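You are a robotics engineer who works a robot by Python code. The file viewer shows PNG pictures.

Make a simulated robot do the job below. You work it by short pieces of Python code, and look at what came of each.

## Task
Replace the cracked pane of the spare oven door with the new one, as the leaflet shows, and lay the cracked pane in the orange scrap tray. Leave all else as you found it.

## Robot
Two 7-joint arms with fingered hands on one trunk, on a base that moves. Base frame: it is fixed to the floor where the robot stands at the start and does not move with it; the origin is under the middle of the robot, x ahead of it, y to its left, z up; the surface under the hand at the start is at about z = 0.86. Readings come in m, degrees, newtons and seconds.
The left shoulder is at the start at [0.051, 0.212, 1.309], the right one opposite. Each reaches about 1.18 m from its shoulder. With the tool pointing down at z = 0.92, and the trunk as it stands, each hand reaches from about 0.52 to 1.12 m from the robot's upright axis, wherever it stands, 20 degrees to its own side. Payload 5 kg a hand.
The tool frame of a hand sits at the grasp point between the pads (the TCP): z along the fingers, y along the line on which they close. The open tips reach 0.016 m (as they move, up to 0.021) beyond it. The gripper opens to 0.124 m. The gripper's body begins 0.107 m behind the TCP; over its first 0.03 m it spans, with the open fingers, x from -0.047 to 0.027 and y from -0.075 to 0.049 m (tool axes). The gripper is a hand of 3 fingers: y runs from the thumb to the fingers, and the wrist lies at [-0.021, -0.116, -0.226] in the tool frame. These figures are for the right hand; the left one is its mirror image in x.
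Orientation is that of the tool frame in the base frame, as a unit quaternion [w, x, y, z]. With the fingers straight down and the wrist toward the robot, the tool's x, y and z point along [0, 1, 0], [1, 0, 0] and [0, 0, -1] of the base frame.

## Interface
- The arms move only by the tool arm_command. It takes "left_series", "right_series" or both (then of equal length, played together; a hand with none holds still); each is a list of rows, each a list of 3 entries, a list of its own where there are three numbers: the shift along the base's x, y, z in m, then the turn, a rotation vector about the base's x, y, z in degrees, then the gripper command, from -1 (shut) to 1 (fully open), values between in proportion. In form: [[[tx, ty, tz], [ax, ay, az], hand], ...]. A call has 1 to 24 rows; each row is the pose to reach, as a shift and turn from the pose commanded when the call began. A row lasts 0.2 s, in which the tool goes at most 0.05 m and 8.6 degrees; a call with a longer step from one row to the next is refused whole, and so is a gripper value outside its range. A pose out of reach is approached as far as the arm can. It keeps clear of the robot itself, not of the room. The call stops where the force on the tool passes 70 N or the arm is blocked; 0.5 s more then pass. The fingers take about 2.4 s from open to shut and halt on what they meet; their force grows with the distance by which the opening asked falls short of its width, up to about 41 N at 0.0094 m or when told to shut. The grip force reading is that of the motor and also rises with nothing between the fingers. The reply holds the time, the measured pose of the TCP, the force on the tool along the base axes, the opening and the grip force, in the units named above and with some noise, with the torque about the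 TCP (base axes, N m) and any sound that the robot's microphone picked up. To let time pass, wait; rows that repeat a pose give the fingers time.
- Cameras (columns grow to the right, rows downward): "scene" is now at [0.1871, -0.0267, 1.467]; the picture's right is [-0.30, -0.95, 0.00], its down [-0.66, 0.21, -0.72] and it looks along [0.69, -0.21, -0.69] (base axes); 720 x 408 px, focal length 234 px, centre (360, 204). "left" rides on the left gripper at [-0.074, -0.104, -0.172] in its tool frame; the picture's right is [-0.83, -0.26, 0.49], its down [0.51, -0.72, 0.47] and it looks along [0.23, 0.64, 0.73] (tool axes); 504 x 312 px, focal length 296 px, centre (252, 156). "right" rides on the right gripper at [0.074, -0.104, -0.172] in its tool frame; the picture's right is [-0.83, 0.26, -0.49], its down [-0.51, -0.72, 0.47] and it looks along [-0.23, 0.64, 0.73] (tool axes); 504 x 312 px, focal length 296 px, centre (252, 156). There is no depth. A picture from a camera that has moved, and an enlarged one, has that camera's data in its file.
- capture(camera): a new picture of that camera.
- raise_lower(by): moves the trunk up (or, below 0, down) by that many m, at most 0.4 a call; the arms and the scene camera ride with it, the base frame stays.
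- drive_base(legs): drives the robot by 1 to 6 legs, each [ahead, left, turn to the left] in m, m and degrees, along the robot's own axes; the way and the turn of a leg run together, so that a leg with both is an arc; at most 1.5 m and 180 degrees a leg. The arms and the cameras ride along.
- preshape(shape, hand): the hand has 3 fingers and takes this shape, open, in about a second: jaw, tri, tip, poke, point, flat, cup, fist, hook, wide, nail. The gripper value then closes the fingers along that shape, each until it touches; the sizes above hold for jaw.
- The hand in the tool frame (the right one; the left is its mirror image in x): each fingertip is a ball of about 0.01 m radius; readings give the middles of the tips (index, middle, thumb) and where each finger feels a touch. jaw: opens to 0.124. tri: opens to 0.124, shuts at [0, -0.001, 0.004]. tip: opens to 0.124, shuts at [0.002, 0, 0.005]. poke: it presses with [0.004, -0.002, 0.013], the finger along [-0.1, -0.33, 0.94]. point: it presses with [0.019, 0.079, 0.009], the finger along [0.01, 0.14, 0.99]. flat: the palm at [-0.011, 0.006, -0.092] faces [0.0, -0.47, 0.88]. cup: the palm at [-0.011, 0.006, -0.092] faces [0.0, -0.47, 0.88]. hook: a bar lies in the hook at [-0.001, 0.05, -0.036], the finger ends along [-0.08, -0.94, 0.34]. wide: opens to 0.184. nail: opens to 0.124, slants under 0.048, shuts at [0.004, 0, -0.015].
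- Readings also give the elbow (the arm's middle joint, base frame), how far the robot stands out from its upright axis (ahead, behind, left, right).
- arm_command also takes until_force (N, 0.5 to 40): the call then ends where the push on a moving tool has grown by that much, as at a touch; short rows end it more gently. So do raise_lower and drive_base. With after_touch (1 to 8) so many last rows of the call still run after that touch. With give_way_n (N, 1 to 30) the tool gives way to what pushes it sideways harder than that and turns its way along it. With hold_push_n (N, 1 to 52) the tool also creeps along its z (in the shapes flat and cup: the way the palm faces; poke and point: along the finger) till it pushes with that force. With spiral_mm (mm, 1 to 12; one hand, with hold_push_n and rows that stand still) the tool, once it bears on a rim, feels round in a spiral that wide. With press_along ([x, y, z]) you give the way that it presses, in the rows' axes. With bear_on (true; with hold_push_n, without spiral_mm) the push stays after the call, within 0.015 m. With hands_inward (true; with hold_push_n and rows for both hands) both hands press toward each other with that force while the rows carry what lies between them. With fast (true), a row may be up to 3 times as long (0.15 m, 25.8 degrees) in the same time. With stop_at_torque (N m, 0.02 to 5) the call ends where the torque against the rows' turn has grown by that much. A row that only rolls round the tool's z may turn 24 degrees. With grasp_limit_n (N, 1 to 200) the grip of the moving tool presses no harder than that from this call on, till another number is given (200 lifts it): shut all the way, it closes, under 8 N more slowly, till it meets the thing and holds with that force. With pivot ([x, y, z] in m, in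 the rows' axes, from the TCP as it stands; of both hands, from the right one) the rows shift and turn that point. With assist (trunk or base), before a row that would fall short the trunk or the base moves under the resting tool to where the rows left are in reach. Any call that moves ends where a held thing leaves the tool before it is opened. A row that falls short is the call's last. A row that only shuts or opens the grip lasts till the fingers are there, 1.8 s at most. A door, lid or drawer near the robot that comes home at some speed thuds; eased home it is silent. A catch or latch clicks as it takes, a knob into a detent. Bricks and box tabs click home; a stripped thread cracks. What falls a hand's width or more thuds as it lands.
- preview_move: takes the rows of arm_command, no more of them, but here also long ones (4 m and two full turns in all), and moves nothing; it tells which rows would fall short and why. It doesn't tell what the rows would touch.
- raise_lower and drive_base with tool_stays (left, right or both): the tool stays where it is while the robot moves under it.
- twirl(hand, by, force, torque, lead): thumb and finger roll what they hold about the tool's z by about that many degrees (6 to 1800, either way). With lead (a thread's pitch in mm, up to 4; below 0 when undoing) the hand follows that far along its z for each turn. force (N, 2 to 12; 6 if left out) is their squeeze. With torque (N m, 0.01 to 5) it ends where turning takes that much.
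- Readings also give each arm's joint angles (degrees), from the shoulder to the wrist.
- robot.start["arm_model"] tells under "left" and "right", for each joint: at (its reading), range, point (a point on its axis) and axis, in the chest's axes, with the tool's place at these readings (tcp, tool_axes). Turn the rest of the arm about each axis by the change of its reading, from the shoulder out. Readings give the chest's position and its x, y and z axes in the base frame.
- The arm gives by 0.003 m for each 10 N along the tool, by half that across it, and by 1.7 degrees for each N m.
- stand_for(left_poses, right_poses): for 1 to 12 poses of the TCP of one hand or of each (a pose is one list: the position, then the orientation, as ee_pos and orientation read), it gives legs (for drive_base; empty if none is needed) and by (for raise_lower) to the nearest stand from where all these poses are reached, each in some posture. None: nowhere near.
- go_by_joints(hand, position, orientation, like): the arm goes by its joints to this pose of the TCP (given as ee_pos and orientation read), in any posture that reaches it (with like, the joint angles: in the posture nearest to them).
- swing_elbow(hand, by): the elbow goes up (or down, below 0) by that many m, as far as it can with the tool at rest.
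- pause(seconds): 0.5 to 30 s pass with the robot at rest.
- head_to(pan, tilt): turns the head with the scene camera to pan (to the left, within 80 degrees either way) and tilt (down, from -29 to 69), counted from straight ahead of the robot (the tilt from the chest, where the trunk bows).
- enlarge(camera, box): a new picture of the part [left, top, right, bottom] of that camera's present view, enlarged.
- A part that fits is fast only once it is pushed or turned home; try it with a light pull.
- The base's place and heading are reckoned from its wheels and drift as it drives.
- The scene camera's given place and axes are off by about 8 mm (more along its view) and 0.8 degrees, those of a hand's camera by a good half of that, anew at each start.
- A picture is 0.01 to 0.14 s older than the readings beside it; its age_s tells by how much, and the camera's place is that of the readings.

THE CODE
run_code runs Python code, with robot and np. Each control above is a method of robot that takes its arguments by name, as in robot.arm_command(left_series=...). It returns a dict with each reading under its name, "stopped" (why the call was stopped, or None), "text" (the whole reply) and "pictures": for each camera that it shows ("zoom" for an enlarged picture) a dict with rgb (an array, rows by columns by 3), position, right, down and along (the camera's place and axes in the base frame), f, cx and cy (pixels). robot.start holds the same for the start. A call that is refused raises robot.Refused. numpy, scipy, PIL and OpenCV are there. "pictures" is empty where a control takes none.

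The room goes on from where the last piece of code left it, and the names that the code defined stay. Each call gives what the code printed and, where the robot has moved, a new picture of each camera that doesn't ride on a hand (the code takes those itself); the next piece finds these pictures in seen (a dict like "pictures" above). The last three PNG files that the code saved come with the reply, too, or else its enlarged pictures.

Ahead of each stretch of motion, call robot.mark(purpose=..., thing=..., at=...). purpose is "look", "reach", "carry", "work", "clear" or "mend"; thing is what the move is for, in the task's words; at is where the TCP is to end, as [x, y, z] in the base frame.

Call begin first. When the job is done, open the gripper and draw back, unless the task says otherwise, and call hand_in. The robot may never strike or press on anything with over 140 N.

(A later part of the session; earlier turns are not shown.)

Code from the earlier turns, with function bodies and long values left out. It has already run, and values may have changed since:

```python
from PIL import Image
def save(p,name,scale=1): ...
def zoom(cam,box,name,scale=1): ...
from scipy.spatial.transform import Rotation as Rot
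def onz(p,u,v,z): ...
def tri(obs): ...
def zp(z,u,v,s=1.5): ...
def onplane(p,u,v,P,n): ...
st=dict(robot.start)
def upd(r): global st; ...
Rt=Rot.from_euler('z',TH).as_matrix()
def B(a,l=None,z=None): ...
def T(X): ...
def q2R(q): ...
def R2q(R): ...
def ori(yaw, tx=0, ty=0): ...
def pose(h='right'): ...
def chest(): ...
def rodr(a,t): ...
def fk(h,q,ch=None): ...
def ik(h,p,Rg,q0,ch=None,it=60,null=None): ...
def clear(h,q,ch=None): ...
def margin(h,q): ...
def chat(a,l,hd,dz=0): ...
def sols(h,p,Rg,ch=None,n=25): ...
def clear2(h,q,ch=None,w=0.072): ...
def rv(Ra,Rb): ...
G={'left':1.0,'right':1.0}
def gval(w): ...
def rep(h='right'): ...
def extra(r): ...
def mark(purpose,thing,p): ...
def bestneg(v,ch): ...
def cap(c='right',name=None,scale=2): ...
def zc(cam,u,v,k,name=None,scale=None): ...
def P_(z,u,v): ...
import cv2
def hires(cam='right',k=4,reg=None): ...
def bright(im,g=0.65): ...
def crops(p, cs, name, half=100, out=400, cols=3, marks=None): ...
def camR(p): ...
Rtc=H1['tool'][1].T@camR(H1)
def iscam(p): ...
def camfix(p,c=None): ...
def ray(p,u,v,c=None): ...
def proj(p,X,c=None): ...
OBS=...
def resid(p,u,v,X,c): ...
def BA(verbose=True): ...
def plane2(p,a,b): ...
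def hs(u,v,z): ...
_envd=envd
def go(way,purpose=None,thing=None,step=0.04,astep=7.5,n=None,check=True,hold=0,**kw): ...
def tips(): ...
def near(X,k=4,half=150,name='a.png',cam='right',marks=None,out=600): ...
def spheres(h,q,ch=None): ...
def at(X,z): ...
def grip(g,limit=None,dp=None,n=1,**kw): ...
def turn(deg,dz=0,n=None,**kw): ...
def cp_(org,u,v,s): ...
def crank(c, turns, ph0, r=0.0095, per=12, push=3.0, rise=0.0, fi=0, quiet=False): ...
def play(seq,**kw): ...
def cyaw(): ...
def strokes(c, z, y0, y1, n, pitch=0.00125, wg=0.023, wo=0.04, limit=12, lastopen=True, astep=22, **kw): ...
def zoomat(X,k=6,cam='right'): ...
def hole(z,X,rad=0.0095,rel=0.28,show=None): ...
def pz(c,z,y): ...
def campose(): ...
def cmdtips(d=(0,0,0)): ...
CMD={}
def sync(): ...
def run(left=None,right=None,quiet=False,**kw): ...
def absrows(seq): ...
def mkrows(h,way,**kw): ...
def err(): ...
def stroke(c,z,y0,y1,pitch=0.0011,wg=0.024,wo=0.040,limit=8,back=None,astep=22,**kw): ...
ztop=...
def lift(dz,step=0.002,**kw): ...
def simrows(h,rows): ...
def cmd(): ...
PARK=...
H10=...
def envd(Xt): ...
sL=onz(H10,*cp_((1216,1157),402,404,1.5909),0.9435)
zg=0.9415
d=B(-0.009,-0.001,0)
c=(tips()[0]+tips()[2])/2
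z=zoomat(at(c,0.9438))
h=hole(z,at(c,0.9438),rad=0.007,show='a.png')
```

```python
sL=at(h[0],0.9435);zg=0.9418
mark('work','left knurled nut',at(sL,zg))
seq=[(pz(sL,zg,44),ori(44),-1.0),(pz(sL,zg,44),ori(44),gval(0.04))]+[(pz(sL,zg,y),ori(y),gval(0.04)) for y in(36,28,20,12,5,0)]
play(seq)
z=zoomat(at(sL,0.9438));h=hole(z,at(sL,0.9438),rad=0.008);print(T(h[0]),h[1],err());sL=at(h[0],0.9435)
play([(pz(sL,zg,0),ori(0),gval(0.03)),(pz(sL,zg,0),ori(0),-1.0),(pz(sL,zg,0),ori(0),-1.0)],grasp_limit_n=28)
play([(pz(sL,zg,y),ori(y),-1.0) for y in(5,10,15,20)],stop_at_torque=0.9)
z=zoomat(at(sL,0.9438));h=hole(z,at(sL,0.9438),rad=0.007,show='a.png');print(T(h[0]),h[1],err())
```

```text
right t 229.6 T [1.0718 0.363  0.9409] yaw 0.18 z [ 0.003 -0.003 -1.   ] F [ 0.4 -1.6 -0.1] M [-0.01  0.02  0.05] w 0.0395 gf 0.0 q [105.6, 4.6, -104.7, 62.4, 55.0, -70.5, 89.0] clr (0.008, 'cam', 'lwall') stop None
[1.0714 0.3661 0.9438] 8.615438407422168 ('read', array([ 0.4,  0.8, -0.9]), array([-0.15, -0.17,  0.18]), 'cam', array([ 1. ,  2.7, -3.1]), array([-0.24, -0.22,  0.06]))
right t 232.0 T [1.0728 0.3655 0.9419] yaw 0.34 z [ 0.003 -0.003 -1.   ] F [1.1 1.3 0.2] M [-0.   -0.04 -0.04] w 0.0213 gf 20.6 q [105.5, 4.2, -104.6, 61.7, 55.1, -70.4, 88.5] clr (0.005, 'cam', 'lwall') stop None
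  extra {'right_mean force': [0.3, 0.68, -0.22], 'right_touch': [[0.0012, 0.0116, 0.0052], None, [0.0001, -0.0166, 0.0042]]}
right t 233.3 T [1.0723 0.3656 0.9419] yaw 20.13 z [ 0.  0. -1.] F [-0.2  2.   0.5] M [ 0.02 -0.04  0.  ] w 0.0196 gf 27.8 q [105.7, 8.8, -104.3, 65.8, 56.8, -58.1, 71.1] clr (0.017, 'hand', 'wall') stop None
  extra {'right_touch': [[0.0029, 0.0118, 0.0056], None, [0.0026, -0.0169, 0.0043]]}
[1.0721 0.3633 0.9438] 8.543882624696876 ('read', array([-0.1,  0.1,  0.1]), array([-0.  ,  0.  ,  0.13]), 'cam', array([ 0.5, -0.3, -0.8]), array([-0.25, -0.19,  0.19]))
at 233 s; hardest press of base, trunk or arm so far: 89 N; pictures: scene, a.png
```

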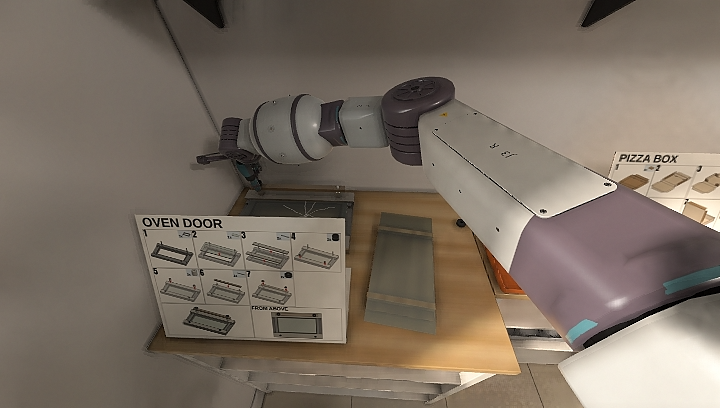

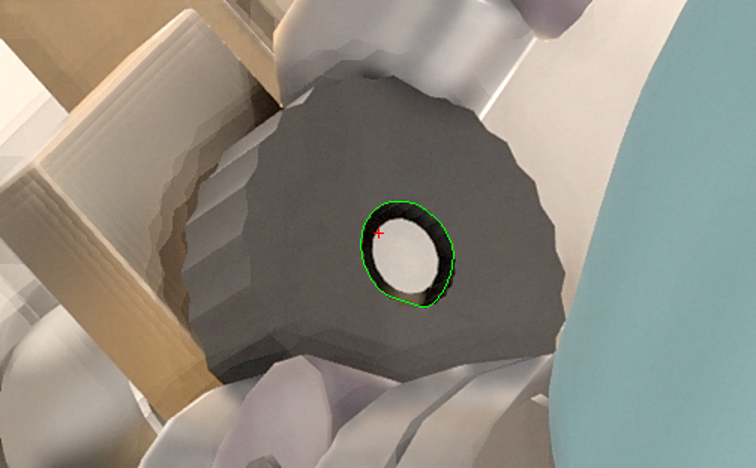

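```python
ptc=np.array([0.074,-0.104,-0.1716])
def settle(p,w=0.6):
    # better camera place: blend commanded pose, reading and the picture's own data
    if iscam(p)!='right': return p
    Rc=camR(p)@Rtc.T;pc=np.array(p['position'])-Rc@ptc;pr,Rr=pose()
    R=Rot.from_matrix([Rc,Rr]).mean().as_matrix();t=w*CMD['right'][0]+(1-w)*(pc+pr)/2
    C=R@Rtc;p['position']=t+R@ptc;p['right'],p['down'],p['along']=C[:,0],C[:,1],C[:,2];p['tool']=(t,R);return p
def zoomat(X,k=6,cam='right',w=0.6):
    p0=robot.capture(camera=cam)['pictures'][cam];u,v=proj(p0,X);return settle(zc(cam,u,v,k),w)
_hires=hires
def hires(cam='right',k=4,reg=None,w=0.6): return settle(_hires(cam,k,reg),w)
sL=B(1.0715,0.3637,0.9435)
play([(pz(sL,zg,y),ori(y),-1.0) for y in(32,42)]+[(pz(sL,zg,42),ori(42),-1.0),(pz(sL,zg,42),ori(42),gval(0.04))]+[(pz(sL,0.9445,y),ori(y),gval(0.04)) for y in(34,26,18,10,2)],quiet=True)
ztop=0.9439;tot=57
for i in range(8):
    zL=0.9445+0.5*(ztop-0.9439)
    z_,bad=stroke(sL,zL,2,76,back=2,astep=19,pitch=0.00125,wg=0.022);tot+=74
    ztop+=0.9*(z_-zL)
    z=zoomat(at(sL,ztop));h=hole(z,at(sL,ztop),rad=0.008,show='a.png')
    print(i,tot,T(h[0]),round(h[1],1),st['clock'],st['right_joint angles'][2],clear('right',st['right_joint angles']))
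    if bad or not 6<h[1]<10: break
    if h[1]>8.1: sL=at(0.5*sL+0.5*h[0],0.9435)
```

```text
Traceback (most recent call last):
  File "code48", line 14, in <module>
    play([(pz(sL,zg,y),ori(y),-1.0) for y in(32,42)]+[(pz(sL,zg,42),ori(42),-1.0),(pz(sL,zg,42),ori(42),gval(0.04))]+[(pz(sL,0.9445,y),ori(y),gval(0.04)) for y in(34,26,18,10,2)],quiet=True)
    ~~~~^^^^^^^^^^^^^^^^^^^^^^^^^^^^^^^^^^^^^^^^^^^^^^^^^^^^^^^^^^^^^^^^^^^^^^^^^^^^^^^^^^^^^^^^^^^^^^^^^^^^^^^^^^^^^^^^^^^^^^^^^^^^^^^^^^^^^^^^^^^^^^^^^^^^^^^^^^^^^^^^^^^^^^^^^^^^^^^^^^^^^^
  File "code36", line 5, in play
    return run(right=absrows(seq),**kw)
  File "code40", line 12, in run
    r=_run(left=left,right=right,quiet=quiet,**kw)
  File "code13", line 6, in run
    r=upd(robot.arm_command(**a,**kw))
          ~~~~~~~~~~~~~~~~~^^^^^^^^^^
Refused: row 1 steps farther than a row can; nothing moved
at 233 s; hardest press of base, trunk or arm so far: 89 N; pictures: scene
```

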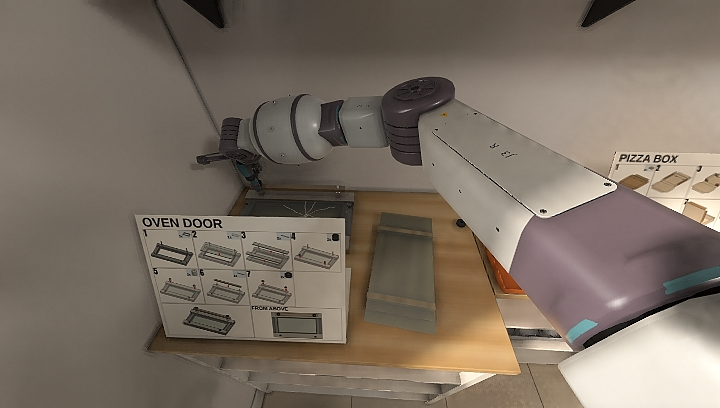

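```python
play([(pz(sL,zg,y),ori(y),-1.0) for y in(27,35,42)]+[(pz(sL,zg,42),ori(42),-1.0),(pz(sL,zg,42),ori(42),gval(0.04))]+[(pz(sL,0.9445,y),ori(y),gval(0.04)) for y in(34,26,18,10,2)],quiet=True)
ztop=0.9439;tot=57
for i in range(8):
    zL=0.9445+0.5*(ztop-0.9439)
    z_,bad=stroke(sL,zL,2,76,back=2,astep=19,pitch=0.00125,wg=0.022);tot+=74
    ztop+=0.9*(z_-zL)
    z=zoomat(at(sL,ztop));h=hole(z,at(sL,ztop),rad=0.008,show='a.png')
    print(i,tot,T(h[0]),round(h[1],1),st['clock'],st['right_joint angles'][2],clear('right',st['right_joint angles']))
    if bad or not 6<h[1]<10: break
    if h[1]>8.1: sL=at(0.5*sL+0.5*h[0],0.9435)
```

```text
0 131 [1.0678 0.3657 0.9441] 8.4 242.1 -91.0 (0.014, 'cam', 'lwall')
1 205 [1.0658 0.366  0.9444] 8.3 245.9 -79.9 (0.011, 'cam', 'lwall')
2 279 [1.0644 0.3663 0.9446] 8.3 249.2 -78.5 (0.008, 'cam', 'lwall')
3 353 [1.065  0.3669 0.9448] 8.3 253.1 -77.9 (0.007, 'cam', 'lwall')
4 427 [1.0638 0.3686 0.9451] 8.4 257.4 -77.2 (0.011, 'cam', 'lwall')
5 501 [1.0613 0.3697 0.9453] 8.5 260.9 -79.8 (0.008, 'cam', 'lwall')
6 575 [1.0603 0.37   0.9455] 8.6 264.5 -79.4 (0.008, 'cam', 'lwall')
7 649 [1.0583 0.3715 0.9457] 8.4 268.0 -77.1 (0.006, 'cam', 'lwall')
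at 268 s; hardest press of base, trunk or arm so far: 89 N; pictures: scene, a.png
```

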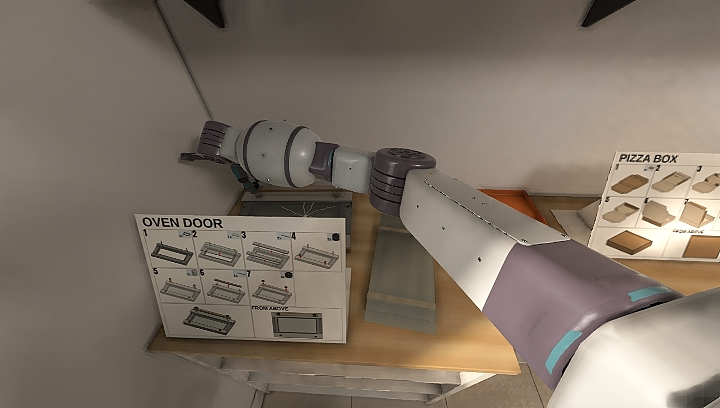

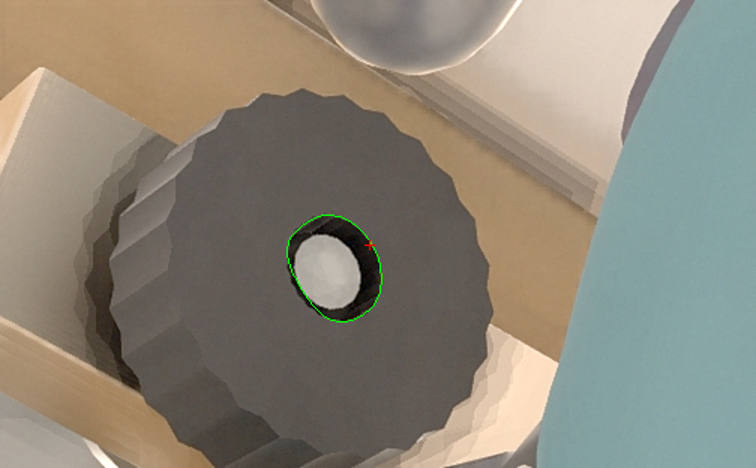

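```python
def clearall(q=None):
    q=st['right_joint angles'] if q is None else q
    S=spheres('right',q);X=np.array([s[0] for s in S])@Rt;rr=np.array([s[1] for s in S])
    return {k:(round(float((d-rr).min()),3),S[(d-rr).argmin()][2]) for k,d in envd(X).items()}
print(clearall(),T(st['right_elbow']),err())
sL=at(h[0],0.9435)
mark('work','left knurled nut',at(sL,0.943))
r=upd(robot.swing_elbow(hand='right',by=0.12));rep();print(clearall(),T(st['right_elbow']))
def depth(z,h,X):
    # how far the stud's top lies under the nut's top
    g=cv2.GaussianBlur(cv2.cvtColor(np.asarray(z['rgb']).astype(np.uint8),cv2.COLOR_RGB2GRAY).astype(np.float32),(0,0),1)
    u,v=h[2];yy,xx=np.mgrid[:g.shape[0],:g.shape[1]];rr=np.hypot(xx+.5-u,yy+.5-v);m=np.median(g[(rr>42)&(rr<55)])
    mask=((g>1.35*m)&(rr<36)).astype(np.uint8);mask=cv2.morphologyEx(mask,cv2.MORPH_OPEN,np.ones((7,7),np.uint8))
    if mask.sum()<100: return None
    c=np.argwhere(mask).mean(0)[::-1]+.5;e=proj(z,h[0]-[0,0,0.001])-np.array([u,v]);return round(float((c-[u,v])@e/(e@e)),2),int(mask.sum())
ztop=0.9447
z=zoomat(at(sL,ztop));h=hole(z,at(sL,ztop),rad=0.008);print(T(h[0]),h[1],depth(z,h,sL));sL=at(h[0],0.9435)
for i in range(4):
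    zL=ztop-0.0017
    if i==0: play([(pz(sL,zL,2),ori(2),gval(0.04))],quiet=True)
    z_,bad=stroke(sL,zL,2,46,back=2,astep=15,pitch=0.00125,wg=0.021,limit=10)
    ztop+=0.9*(z_-zL)
    z=zoomat(at(sL,ztop));h=hole(z,at(sL,ztop),rad=0.008,show='a.png')
    print(i,T(h[0]),round(h[1],1),depth(z,h,sL),st['clock'],st['right_joint angles'][2])
    if bad or not 6<h[1]<10 or np.linalg.norm((h[0]-sL)[:2])>0.002: break
    if h[1]>8.1: sL=at(0.5*sL+0.5*h[0],0.9435)
```

```text
{'leaf': (0.046, 'fore'), 'wall': (0.027, 'hand'), 'lwall': (0.006, 'cam'), 'shelf': (0.16, 'wrist'), 'table': (0.156, 'hand')} [ 0.8064 -0.0776  1.1698] ('read', array([-0.2,  1.6, -0.4]), array([ 0.25, -0.06,  0.29]), 'cam', array([-1.1,  0.6, -0.8]), array([ 0.14, -0.05,  0.35]))
right t 269.6 T [1.0621 0.3697 0.9452] yaw 2.13 z [ 0.004 -0.001 -1.   ] F [-0.2 -0.1 -0.2] M [ 0.01  0.02 -0.02] w 0.0403 gf 0.1 q [107.5, 4.3, -107.6, 64.0, 57.4, -68.5, 89.3] clr (0.005, 'cam', 'lwall') stop None
{'leaf': (0.091, 'fore'), 'wall': (0.026, 'hand'), 'lwall': (0.005, 'cam'), 'shelf': (0.102, 'upper'), 'table': (0.156, 'hand')} [ 0.8224 -0.0668  1.2948]
[1.0589 0.3715 0.9447] 8.650841832840765 (1.03, 1644)
0 [1.0588 0.3714 0.9448] 8.6 (1.18, 1617) 274.0 -107.7
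1 [1.058  0.3715 0.945 ] 8.6 (1.31, 1618) 278.2 -108.2
2 [1.0586 0.3715 0.9451] 8.6 (1.46, 1587) 282.4 -108.6
3 [1.0584 0.372  0.9452] 8.6 (1.62, 1582) 286.7 -109.4
at 287 s; hardest press of base, trunk or arm so far: 89 N; pictures: scene, a.png
```

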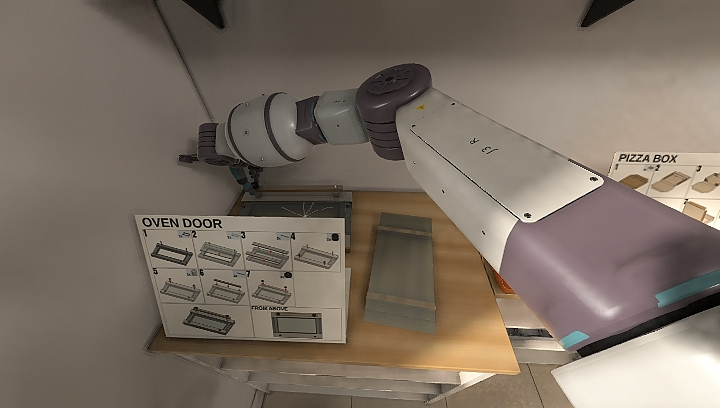

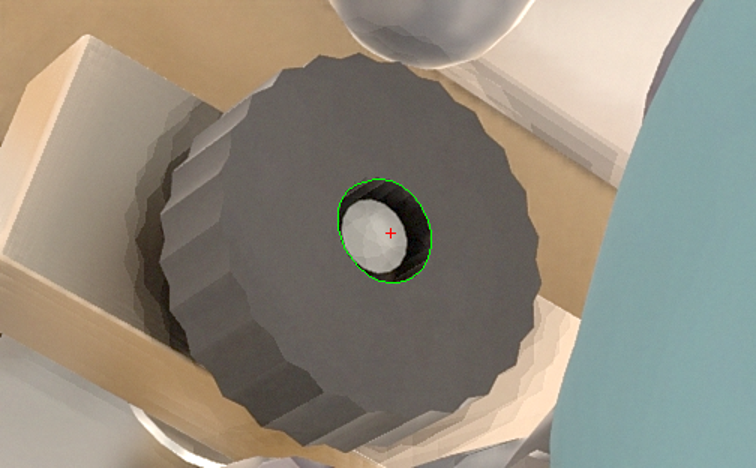

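```python
dep=1.62
for i in range(16):
    ztop=0.9436+dep/1000
    long_=dep>2.9
    zL=0.948 if long_ else ztop-0.0017
    y1=72 if long_ else 46
    if long_ and cmd()[2]<0.9475: play([(pz(sL,zL,2),ori(2),gval(0.04))],quiet=True)
    z_,bad=stroke(sL,zL,2,y1,back=2,astep=15,pitch=0.00125,wg=0.021,limit=10)
    dep+=1000*(z_-zL);ztop=0.9436+dep/1000
    z=zoomat(at(sL,ztop));h=hole(z,at(sL,ztop),rad=0.008,rel=0.2,show='a.png')
    print(i,round(dep,2),T(h[0]),round(h[1],1),depth(z,h,sL),st['clock'],st['right_joint angles'][2])
    if bad or not 6<h[1]<10 or np.linalg.norm((h[0]-sL)[:2])>0.002 or st['right_joint angles'][2]>-92 or dep>4.1: break
    if h[1]>8.3: sL=at(0.5*sL+0.5*h[0],0.9435)
```

```text
0 1.77 [1.0587 0.3719 0.9454] 8.7 (1.76, 1583) 290.8 -109.2
1 1.93 [1.0583 0.3707 0.9455] 8.7 (1.82, 1580) 294.5 -109.2
2 2.08 [1.0588 0.3713 0.9457] 8.7 (1.98, 1549) 298.6 -109.4
3 2.23 [1.0588 0.3716 0.9458] 8.7 (2.08, 1526) 302.8 -109.3
4 2.38 [1.0585 0.3715 0.946 ] 8.7 (2.09, 1486) 306.7 -110.3
5 2.54 [1.0583 0.3717 0.9461] 8.7 (2.19, 1449) 310.9 -110.2
6 2.69 [1.0581 0.3712 0.9463] 8.7 (2.3, 1404) 315.2 -110.6
7 2.84 [1.0577 0.3714 0.9464] 8.6 (2.4, 1306) 319.1 -110.4
8 3.0 [1.0581 0.3714 0.9466] 8.6 (2.55, 1165) 323.1 -110.9
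9 3.24 [1.0583 0.3721 0.9468] 8.6 (2.52, 931) 329.6 -103.8
10 3.48 [1.0581 0.3717 0.9471] 8.6 (2.6, 830) 334.6 -97.8
11 3.72 [1.058  0.3713 0.9473] 8.6 (2.69, 681) 339.4 -92.3
12 3.97 [1.0587 0.3708 0.9476] 8.6 (2.91, 620) 344.1 -87.4
at 344 s; hardest press of base, trunk or arm so far: 89 N; pictures: scene, a.png
```

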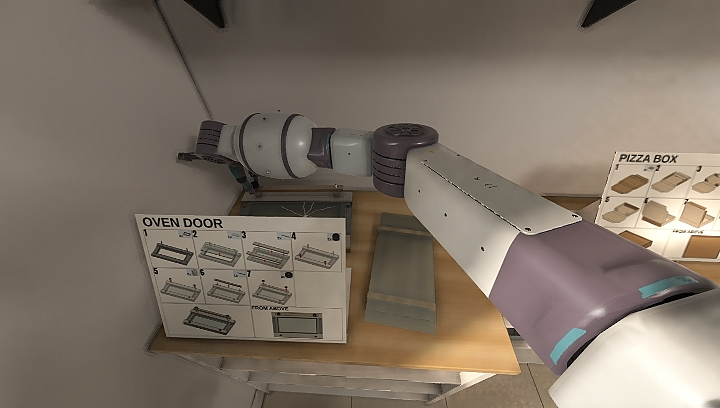

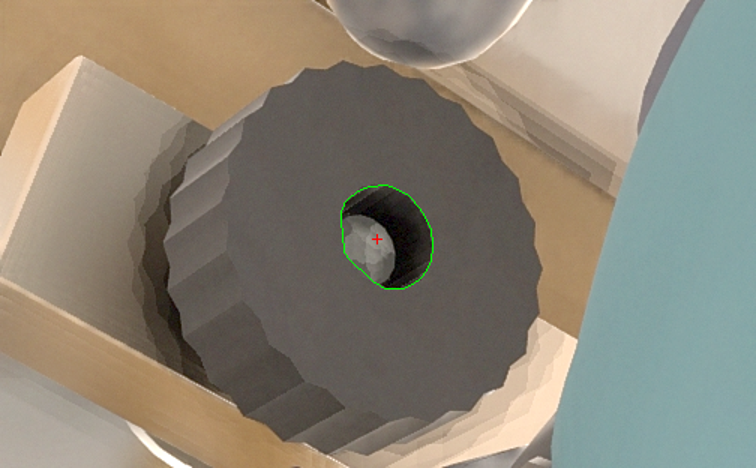

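```python
zL=0.9465
play([(pz(sL,zL,2),ori(2),gval(0.036))],quiet=True)
z_,bad=stroke(sL,zL,2,50,back=None,astep=12,pitch=0.00125,wg=0.020,limit=10);rep()
lift(0.005,step=0.001,until_force=3.5)
z=zoomat(at(sL,0.952));h=hole(z,at(sL,0.952),rad=0.008,show='a.png')
```

```text
right t 346.8 T [1.06   0.3717 0.9465] yaw 50.18 z [ 0.011  0.001 -1.   ] F [ 0.  -2.1 -0.1] M [-0.05  0.03 -0.01] w 0.0238 gf 9.8 q [96.2, 13.3, -86.5, 66.4, 60.8, -51.6, 29.0] clr (0.037, 'hand', 'wall') stop None
right t 348.0 T [1.0604 0.3717 0.9467] yaw 49.81 z [ 0.007  0.004 -1.   ] F [-0.  -0.4 -1.4] M [ 0.03 -0.02 -0.04] w 0.0237 gf 9.8 q [96.1, 13.4, -86.3, 66.4, 60.8, -51.7, 29.1] clr (0.036, 'hand', 'wall') stop stopped in row 4 (right hand): the force on the tool changed by as much as was asked; the commanded pose now lies on the row's line, as far along as the tool got
  extra {'right_touch': [[0.0013, 0.0147, 0.0047], None, [-0.0016, -0.015, 0.0043]], 'stopped in row 4 (right hand)': "the force on the tool changed by as much as was asked; the commanded pose now lies on the row's line, as far along as the tool got"}
at 348 s; hardest press of base, trunk or arm so far: 89 N; pictures: scene, a.png
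```

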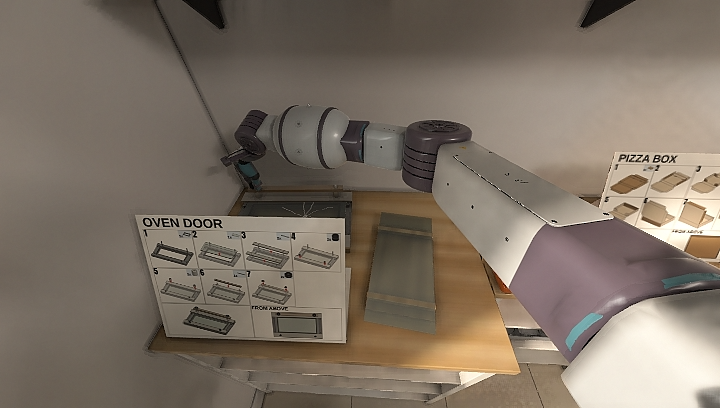

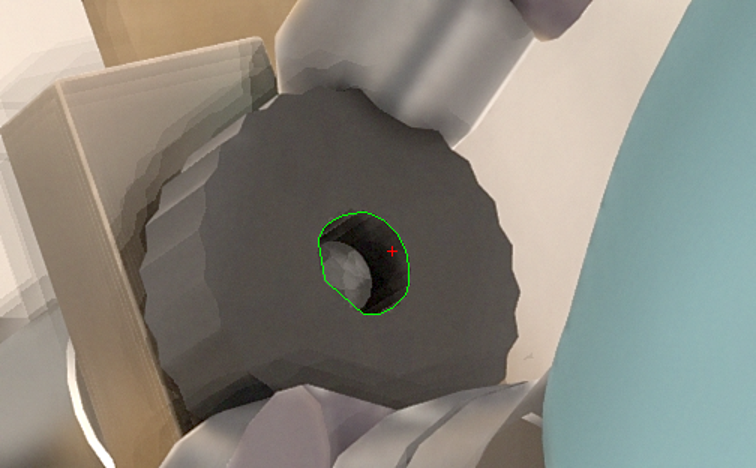

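```python
def reopen(c,z,y0,y1,wo=0.04,astep=15):
    k=int(np.ceil(abs(y1-y0)/astep));play([(pz(c,z,y1),ori(y1),gval(wo))]+[(pz(c,z,y1+(y0-y1)*(i+1)/k),ori(y1+(y0-y1)*(i+1)/k),gval(wo)) for i in range(k)],quiet=True)
free=False
for j in range(3):
    reopen(sL,zL,2,50)
    zL,bad=stroke(sL,zL,2,50,back=2,astep=12,pitch=0.00125,wg=0.020,limit=10)
    zL,bad=stroke(sL,zL,2,50,back=None,astep=12,pitch=0.00125,wg=0.020,limit=10)
    lift(0.005,step=0.001,until_force=3.5)
    if not st['stopped']: free=True;break
    if bad: break
z=zoomat(at(sL,0.952));h=hole(z,at(sL,0.952),rad=0.008,show='a.png');print(free,clearall())
```

```text
right t 357.5 T [1.0591 0.3708 0.9467] yaw 50.17 z [-0.002 -0.001 -1.   ] F [ 2.7  1.5 -0.7] M [ 0.05 -0.01 -0.02] w 0.0247 gf 10.0 q [96.7, 13.4, -86.8, 66.2, 62.1, -51.8, 28.5] clr (0.035, 'hand', 'wall') stop stopped in row 4 (right hand): the force on the tool changed by as much as was asked; the commanded pose now lies on the row's line, as far along as the tool got
  extra {'right_touch': [[0.0001, 0.0136, 0.0051], None, [0.0019, -0.0148, 0.0023]], 'stopped in row 4 (right hand)': "the force on the tool changed by as much as was asked; the commanded pose now lies on the row's line, as far along as the tool got"}
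right t 367.0 T [1.0603 0.3716 0.953 ] yaw 50.07 z [ 0.002 -0.001 -1.   ] F [-0.2 -0.3 -0.7] M [-0.01 -0.04  0.  ] w 0.0264 gf 10.1 q [97.1, 13.4, -86.8, 66.5, 62.0, -52.0, 28.8] clr (0.036, 'hand', 'wall') stop None
  extra {'right_touch': [[0.0028, 0.0138, 0.0048], None, [-0.0012, -0.0149, 0.0027]]}
True {'leaf': (0.097, 'fore'), 'wall': (0.036, 'hand'), 'lwall': (0.056, 'hand'), 'shelf': (0.162, 'wrist'), 'table': (0.164, 'hand')}
at 367 s; hardest press of base, trunk or arm so far: 89 N; pictures: scene, a.png
```

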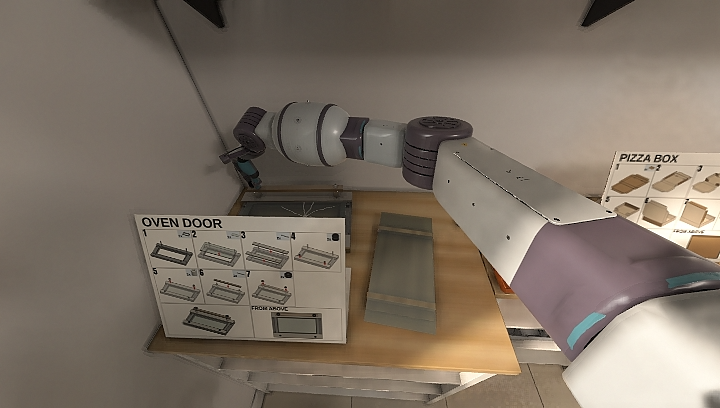

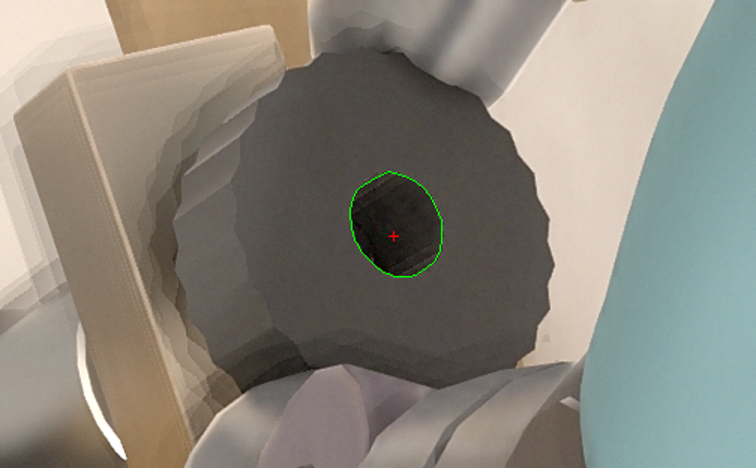

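```python
def setdown(key,thing,yaw,zpre=0.885,via=None,wo=0.042,uf=2):
    P=PARK[key]
    way=(via or [])+[(at(P,0.95),ori(yaw),None),(at(P,zpre),ori(yaw),None)]
    r=go(way,'carry',thing,step=0.045)
    lift(-0.02,step=0.003,until_force=uf)
    mark('clear',thing,cmd()+[0,0,0.05]);grip(gval(wo),quiet=True)
mark('carry','left knurled nut',at(PARK['nutL'],0.88))
lift(0.014,step=0.004,until_force=4)
if not st['stopped']:
    setdown('nutL','left knurled nut',60,via=[(cmd()+B(-0.015,-0.03,0.025),None,None),(B(1.0,-0.1,0.99),ori(55),None)])
    go([(cmd()+[0,0,0.06],None,None),(B(0.98,-0.1,1.02),ori(50),gval(0.06)),(B(0.99,0.06,1.03),ori(55),gval(0.06))],'reach','handle',step=0.045)
    upd(robot.preshape(shape='jaw',hand='right'));G['right']=1.0;rep()
    H11=hires('right',4,[0,0,380,312]);Image.fromarray(bright(H11['rgb'][:,:1400])).save('a.png')
```

```text
right t 368.3 T [1.0587 0.3707 0.9661] yaw 50.07 z [ 0.002 -0.001 -1.   ] F [-0.5  0.   0.2] M [-0.01  0.05 -0.04] w 0.024 gf 9.5 q [97.8, 13.7, -86.2, 67.2, 62.3, -53.1, 28.8] clr (0.035, 'hand', 'wall') stop None
  extra {'right_touch': [[0.0032, 0.0153, 0.005], None, [-0.0002, -0.0149, 0.004]]}
right t 373.2 T [ 0.9057 -0.325   0.8839] yaw 59.95 z [-0.006  0.001 -1.   ] F [-0.2  0.2 -1.3] M [0.02 0.03 0.03] w 0.0246 gf 9.9 q [79.5, 92.0, -88.0, 111.4, 103.0, -30.8, -35.0] clr (0.096, 'hand', 'table') stop None
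  extra {'right_touch': [[0.0033, 0.0137, 0.0048], None, [0.0002, -0.015, 0.0028]]}
right t 374.6 T [ 0.9064 -0.3238  0.8771] yaw 59.95 z [-0.006  0.001 -1.   ] F [-0.2  0.2  0.7] M [-0.03  0.02 -0.01] w 0.0245 gf 9.9 q [78.8, 91.6, -88.2, 111.1, 103.0, -30.0, -35.4] clr (0.088, 'hand', 'table') stop stopped in row 4 (right hand): the force on the tool changed by as much as was asked; the commanded pose now lies on the row's line, as far along as the tool got
  extra {'right_touch': [[0.003, 0.0149, 0.0056], None, [-0.0019, -0.0143, 0.0031]], 'stopped in row 4 (right hand)': "the force on the tool changed by as much as was asked; the commanded pose now lies on the row's line, as far along as the tool got"}
right t 379.8 T [0.9923 0.0595 1.0315] yaw 55.3 z [ 0.005 -0.007 -1.   ] F [-0.8  0.7  0.8] M [-0.03  0.04 -0.01] w 0.0595 gf 0.0 q [94.1, 52.8, -78.0, 108.0, 68.5, -58.0, 21.3] clr (0.095, 'hand', 'wall') stop None
right t 380.7 T [0.9923 0.0594 1.0311] yaw 55.41 z [ 0.003 -0.003 -1.   ] F [0.4 0.8 0.1] M [-0.02  0.02  0.  ] w 0.1141 gf 0.0 q [94.1, 52.9, -77.9, 108.1, 68.5, -57.8, 21.3] clr (0.095, 'hand', 'wall') stop None
at 382 s; hardest press of base, trunk or arm so far: 89 N; pictures: scene, a.png
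```

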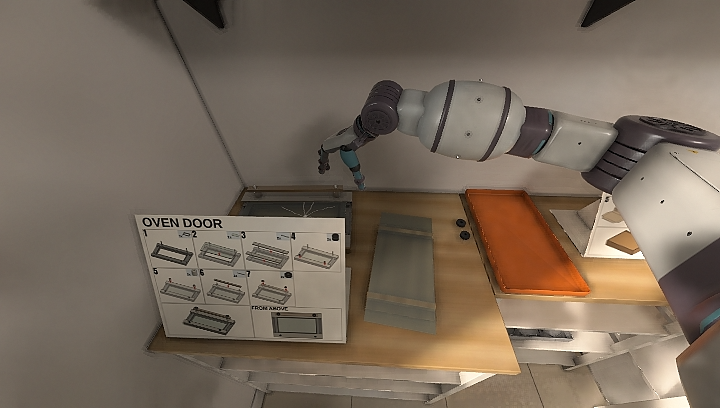

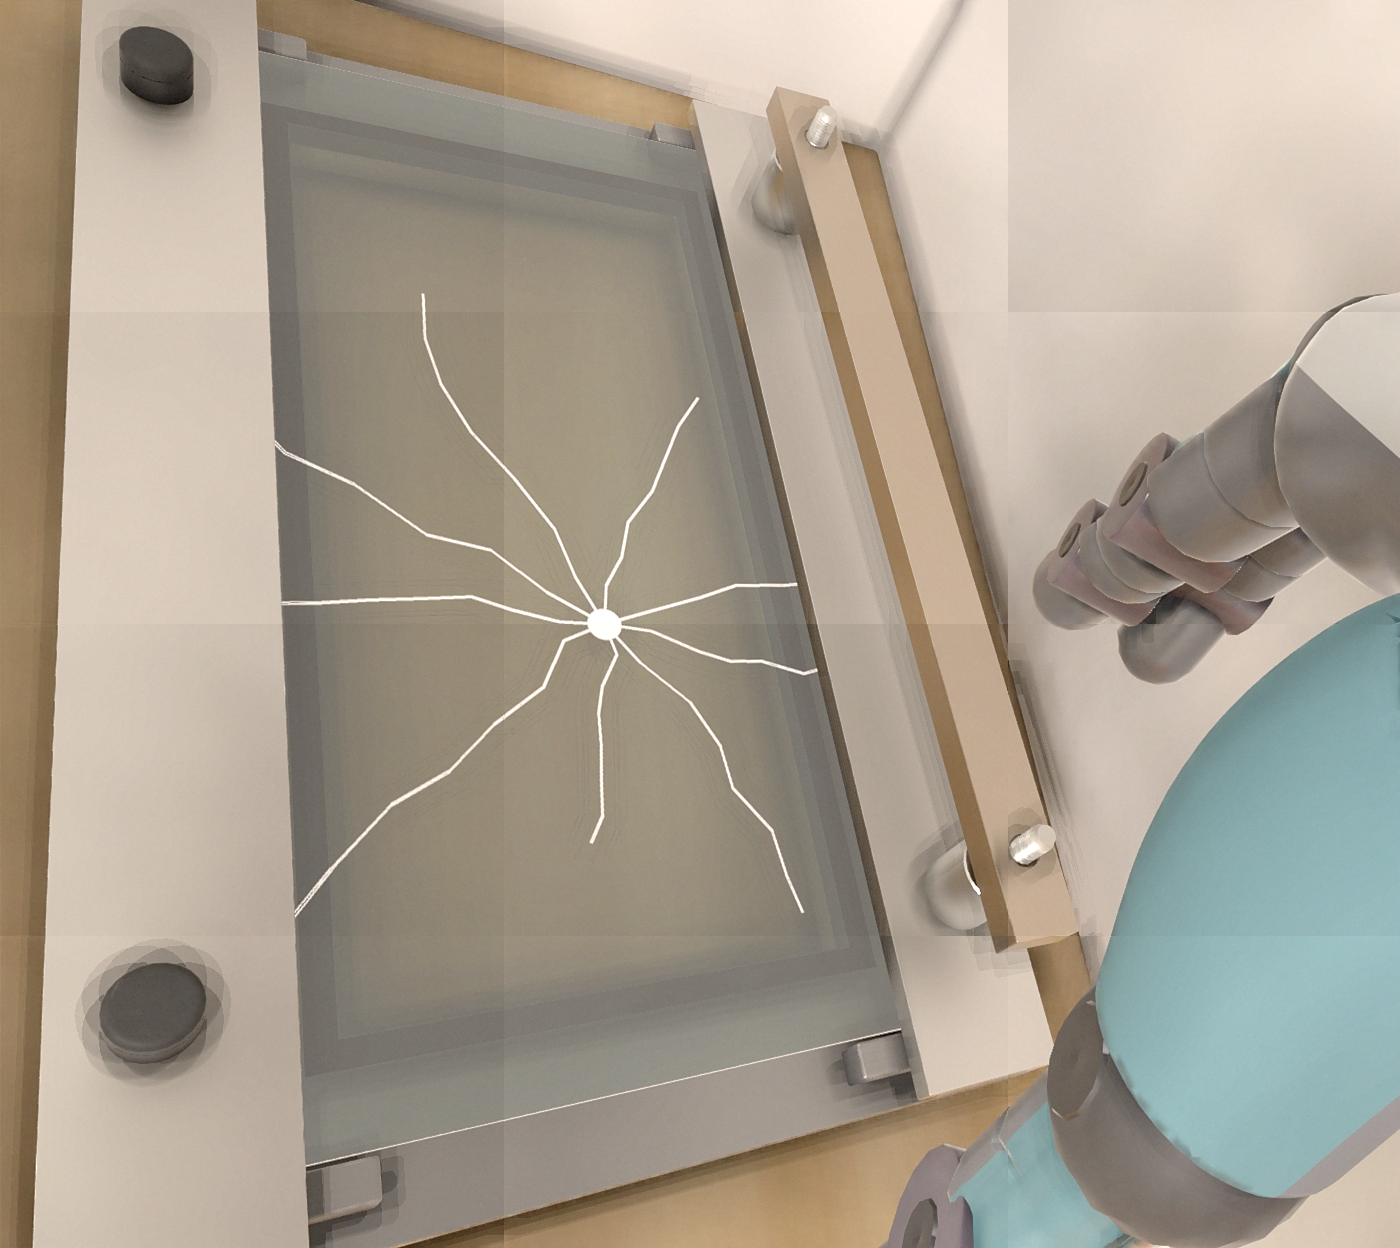

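```python
crops(H11,[(1035,845),(822,125),(1030,920),(790,110),(153,1010),(157,62)],'a.png',half=60)
zd=near([B(1.063,0.227,0.93)],k=6,half=330,name='b.png',cam='scene',out=1100)
print('studR',T(onz(H11,1043,836,0.944)),'studL',T(onz(H11,828,113,0.9435)),T(sL),'crack',T(onz(H11,604,624,0.8828)))
print('capR',T(onz(H11,153,1005,0.906)),'capL',T(onz(H11,157,52,0.905)))
print('table corner',T(onz(H11,878,151,0.86)),'edge',T(onz(H11,1093,990,0.86)))
```

```text
a.png origins [(975, 785), (762, 65), (970, 860), (730, 50), (93, 950), (97, 2)] scale 3.3333333333333335
b.png origins [(1452, 791)] scale 1.6666666666666667
studR [1.0571 0.0914 0.944 ] studL [1.0546 0.3693 0.9435] [1.0581 0.3715 0.9435] crack [0.9658 0.1901 0.8828]
capR [0.857  0.0899 0.906 ] capL [0.8543 0.3691 0.905 ]
table corner [1.1373 0.4626 0.86  ] edge [1.1208 0.0583 0.86  ]
at 384 s; hardest press of base, trunk or arm so far: 89 N; pictures: a.png, b.png
```

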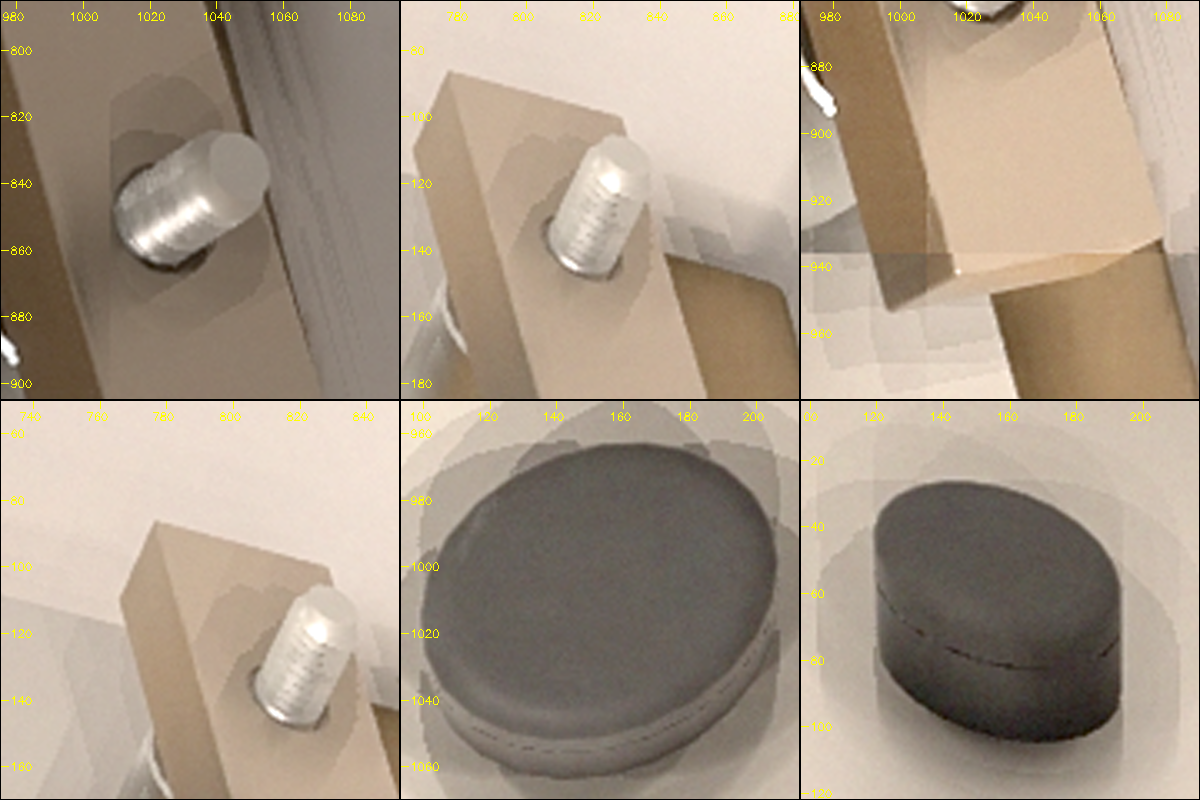

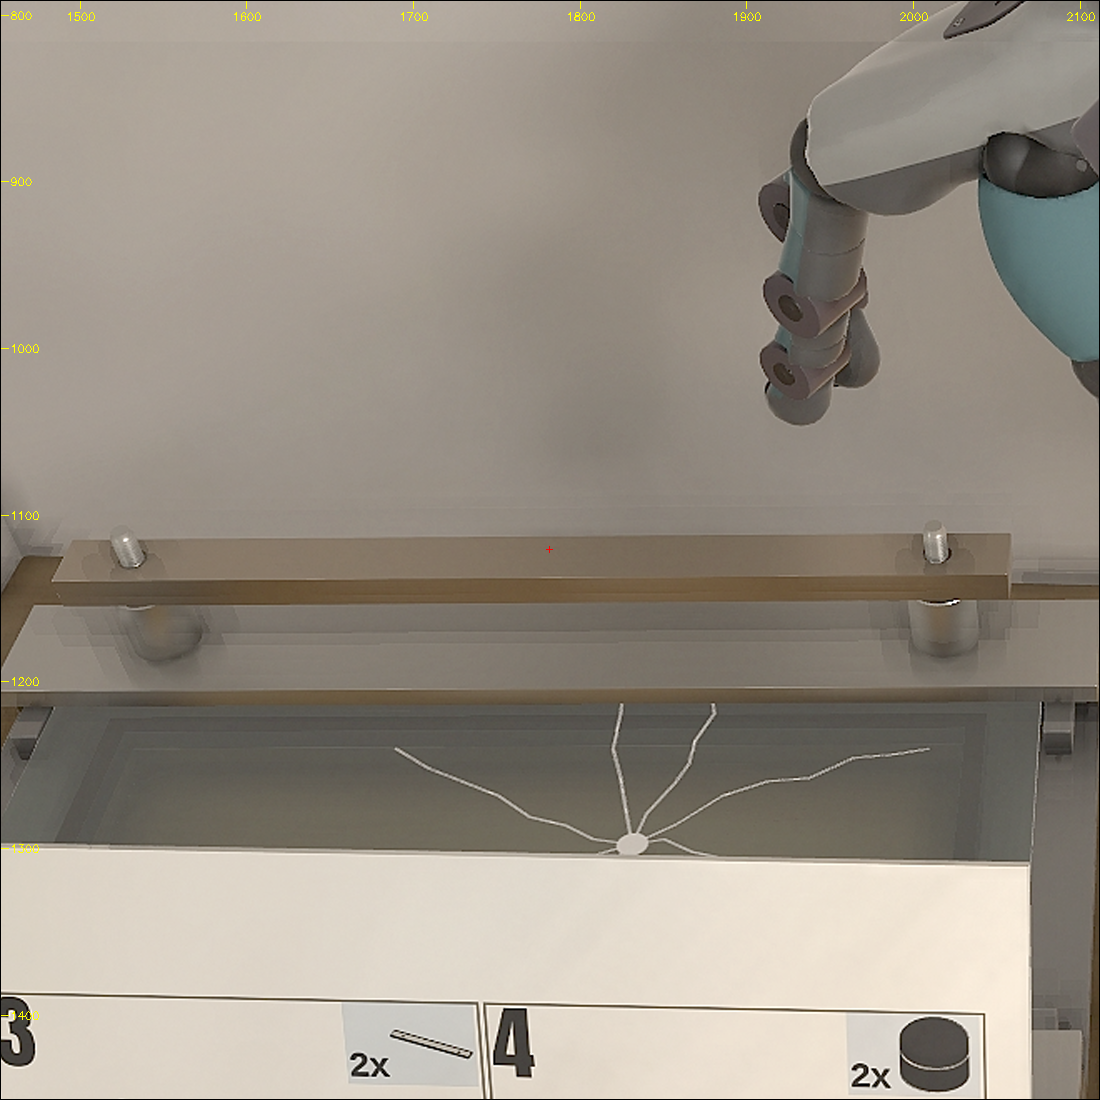

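```python
OBS.update({'sR2':[(H11,1046,833),(zd,1452+935/1.6667,791+526/1.6667)],'sL2':[(H11,829,111),(zd,1452+121/1.6667,791+532/1.6667)],'crack2':[(H11,604,624),(zd,1452+632/1.6667,791+844/1.6667)]})
hc=B(1.058,0.2315,0.9285)
mark('reach','handle',hc)
upd(robot.swing_elbow(hand='right',by=0.11));rep()
way=[(B(1.03,0.19,1.0),ori(12),gval(0.045)),(at(hc,0.965),ori(0),gval(0.036))]
print(simrows('right',mkrows('right',way)))
go(way,'reach','handle',step=0.03,check=0.005);print(clearall(),st['right_fingertips'])
H12=hires('right',4);Image.fromarray(bright(H12['rgb'])).resize((1512,936)).save('a.png')
crops(H12,[proj(H12,at(sL,0.944))]+[proj(H12,x) for x in tips()[:2]],'b.png',half=100,marks=[proj(H12,at(sL,0.944))]+[proj(H12,x) for x in tips()])
```

```text
right t 386.1 T [0.9922 0.0593 1.0311] yaw 55.31 z [ 0.003 -0.003 -1.   ] F [ 1.  -0.1  1. ] M [-0.02  0.02  0.01] w 0.1177 gf 0.0 q [117.1, 52.2, -107.6, 108.1, 74.3, -43.6, 27.5] clr (0.067, 'upper', 'shelf') stop None
(((0.026, 'hand', 'wall'), 41, np.float64(0.0)), 36, np.float64(0.0), array([ 109.,   22., -105.,   85.,   53.,  -74.,   93.]))
right t 389.2 T [1.0599 0.2313 0.9643] yaw 0.34 z [-0.001 -0.01  -1.   ] F [ 0.8 -0.2  0.3] M [0.02 0.01 0.01] w 0.0357 gf 0.1 q [109.2, 21.6, -105.3, 84.9, 52.9, -73.5, 92.8] clr (0.026, 'hand', 'wall') stop None
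{'leaf': (0.11, 'fore'), 'wall': (0.026, 'hand'), 'lwall': (0.136, 'cam'), 'shelf': (0.081, 'upper'), 'table': (0.177, 'hand')} [[0.0079, 0.0273, 0.0048], [-0.0162, 0.0279, 0.0034], [0.0, -0.0285, 0.0027]]
b.png origins [(177, 435), (929, 647), (1032, 698)] scale 2.0
at 389 s; hardest press of base, trunk or arm so far: 89 N; pictures: scene, a.png, b.png
```

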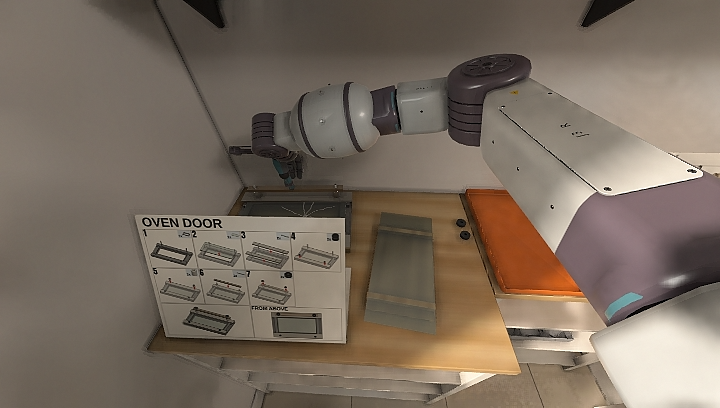

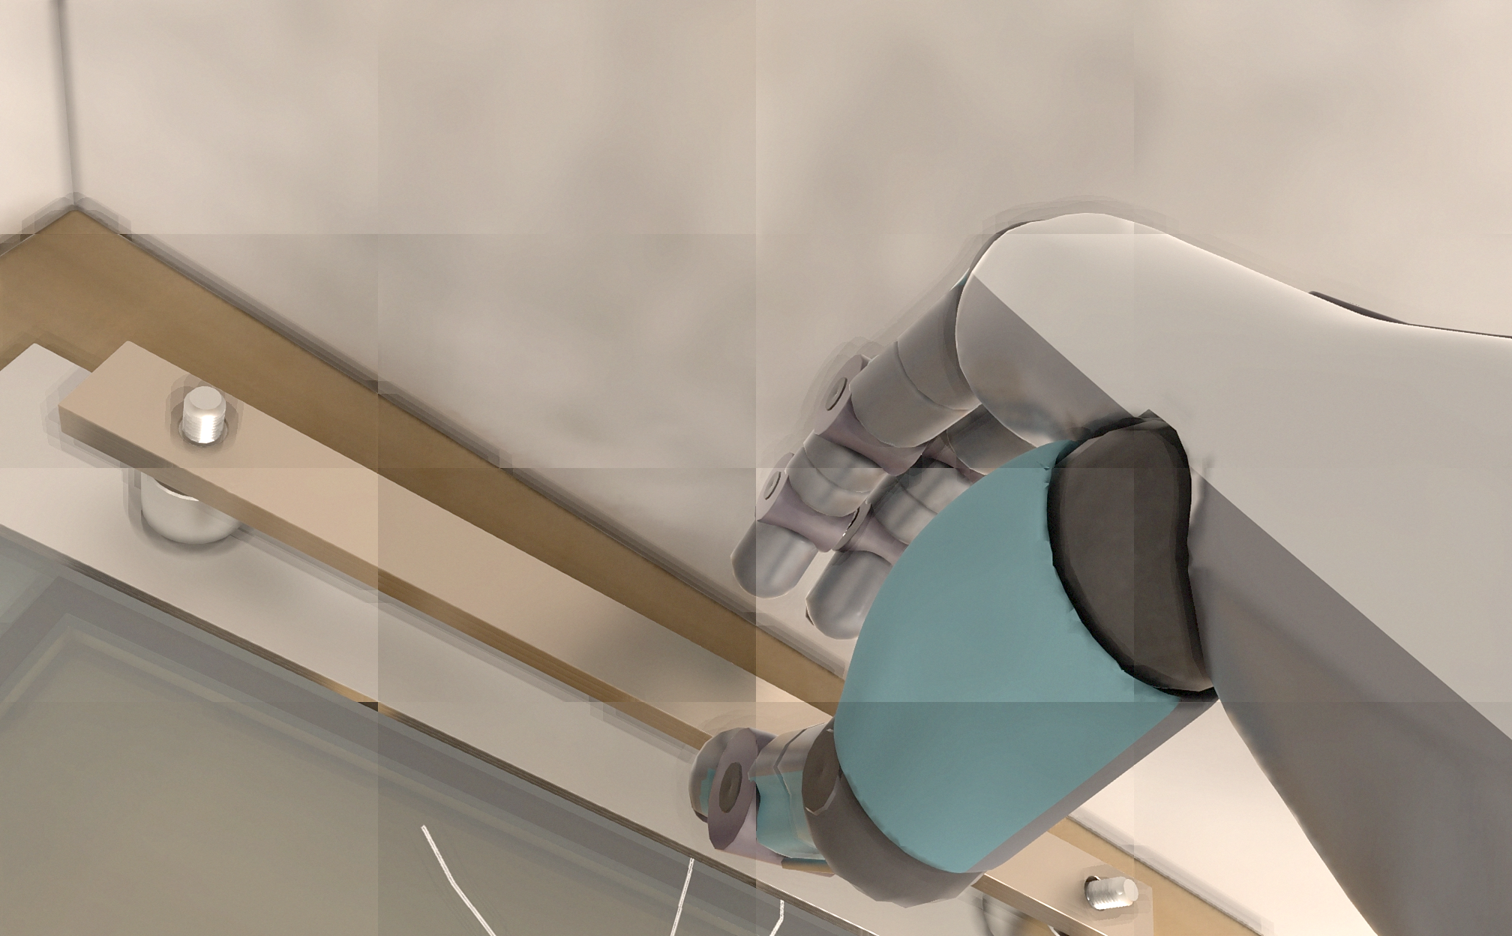

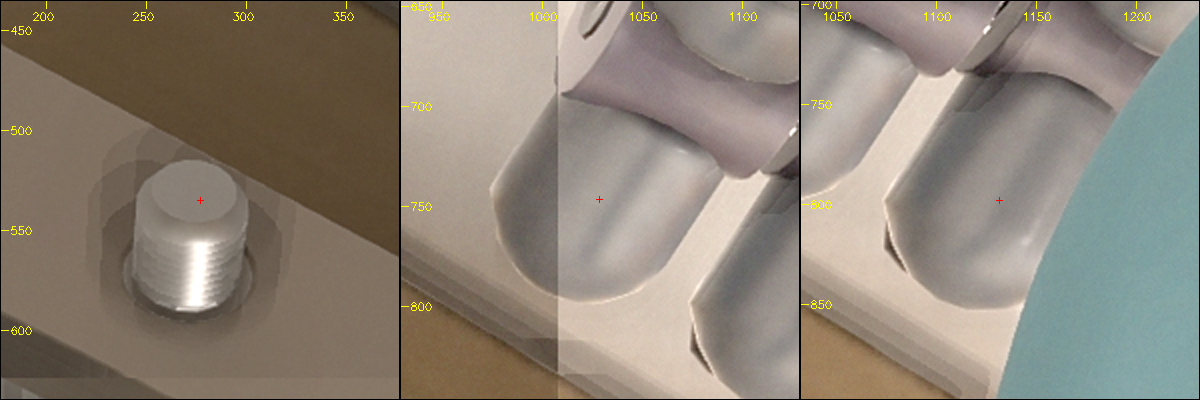

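```python
crops(H12,[(1490,1190),(565,1105),(100,280)],'a.png',half=60)
zd2=near([B(1.058,0.092,0.944)],k=6,half=60,name='b.png',cam='scene',out=400)
```

```text
a.png origins [(1430, 1130), (505, 1045), (40, 220)] scale 3.3333333333333335
b.png origins [(1949, 1049)] scale 3.3333333333333335
at 389 s; hardest press of base, trunk or arm so far: 89 N; pictures: a.png, b.png
```

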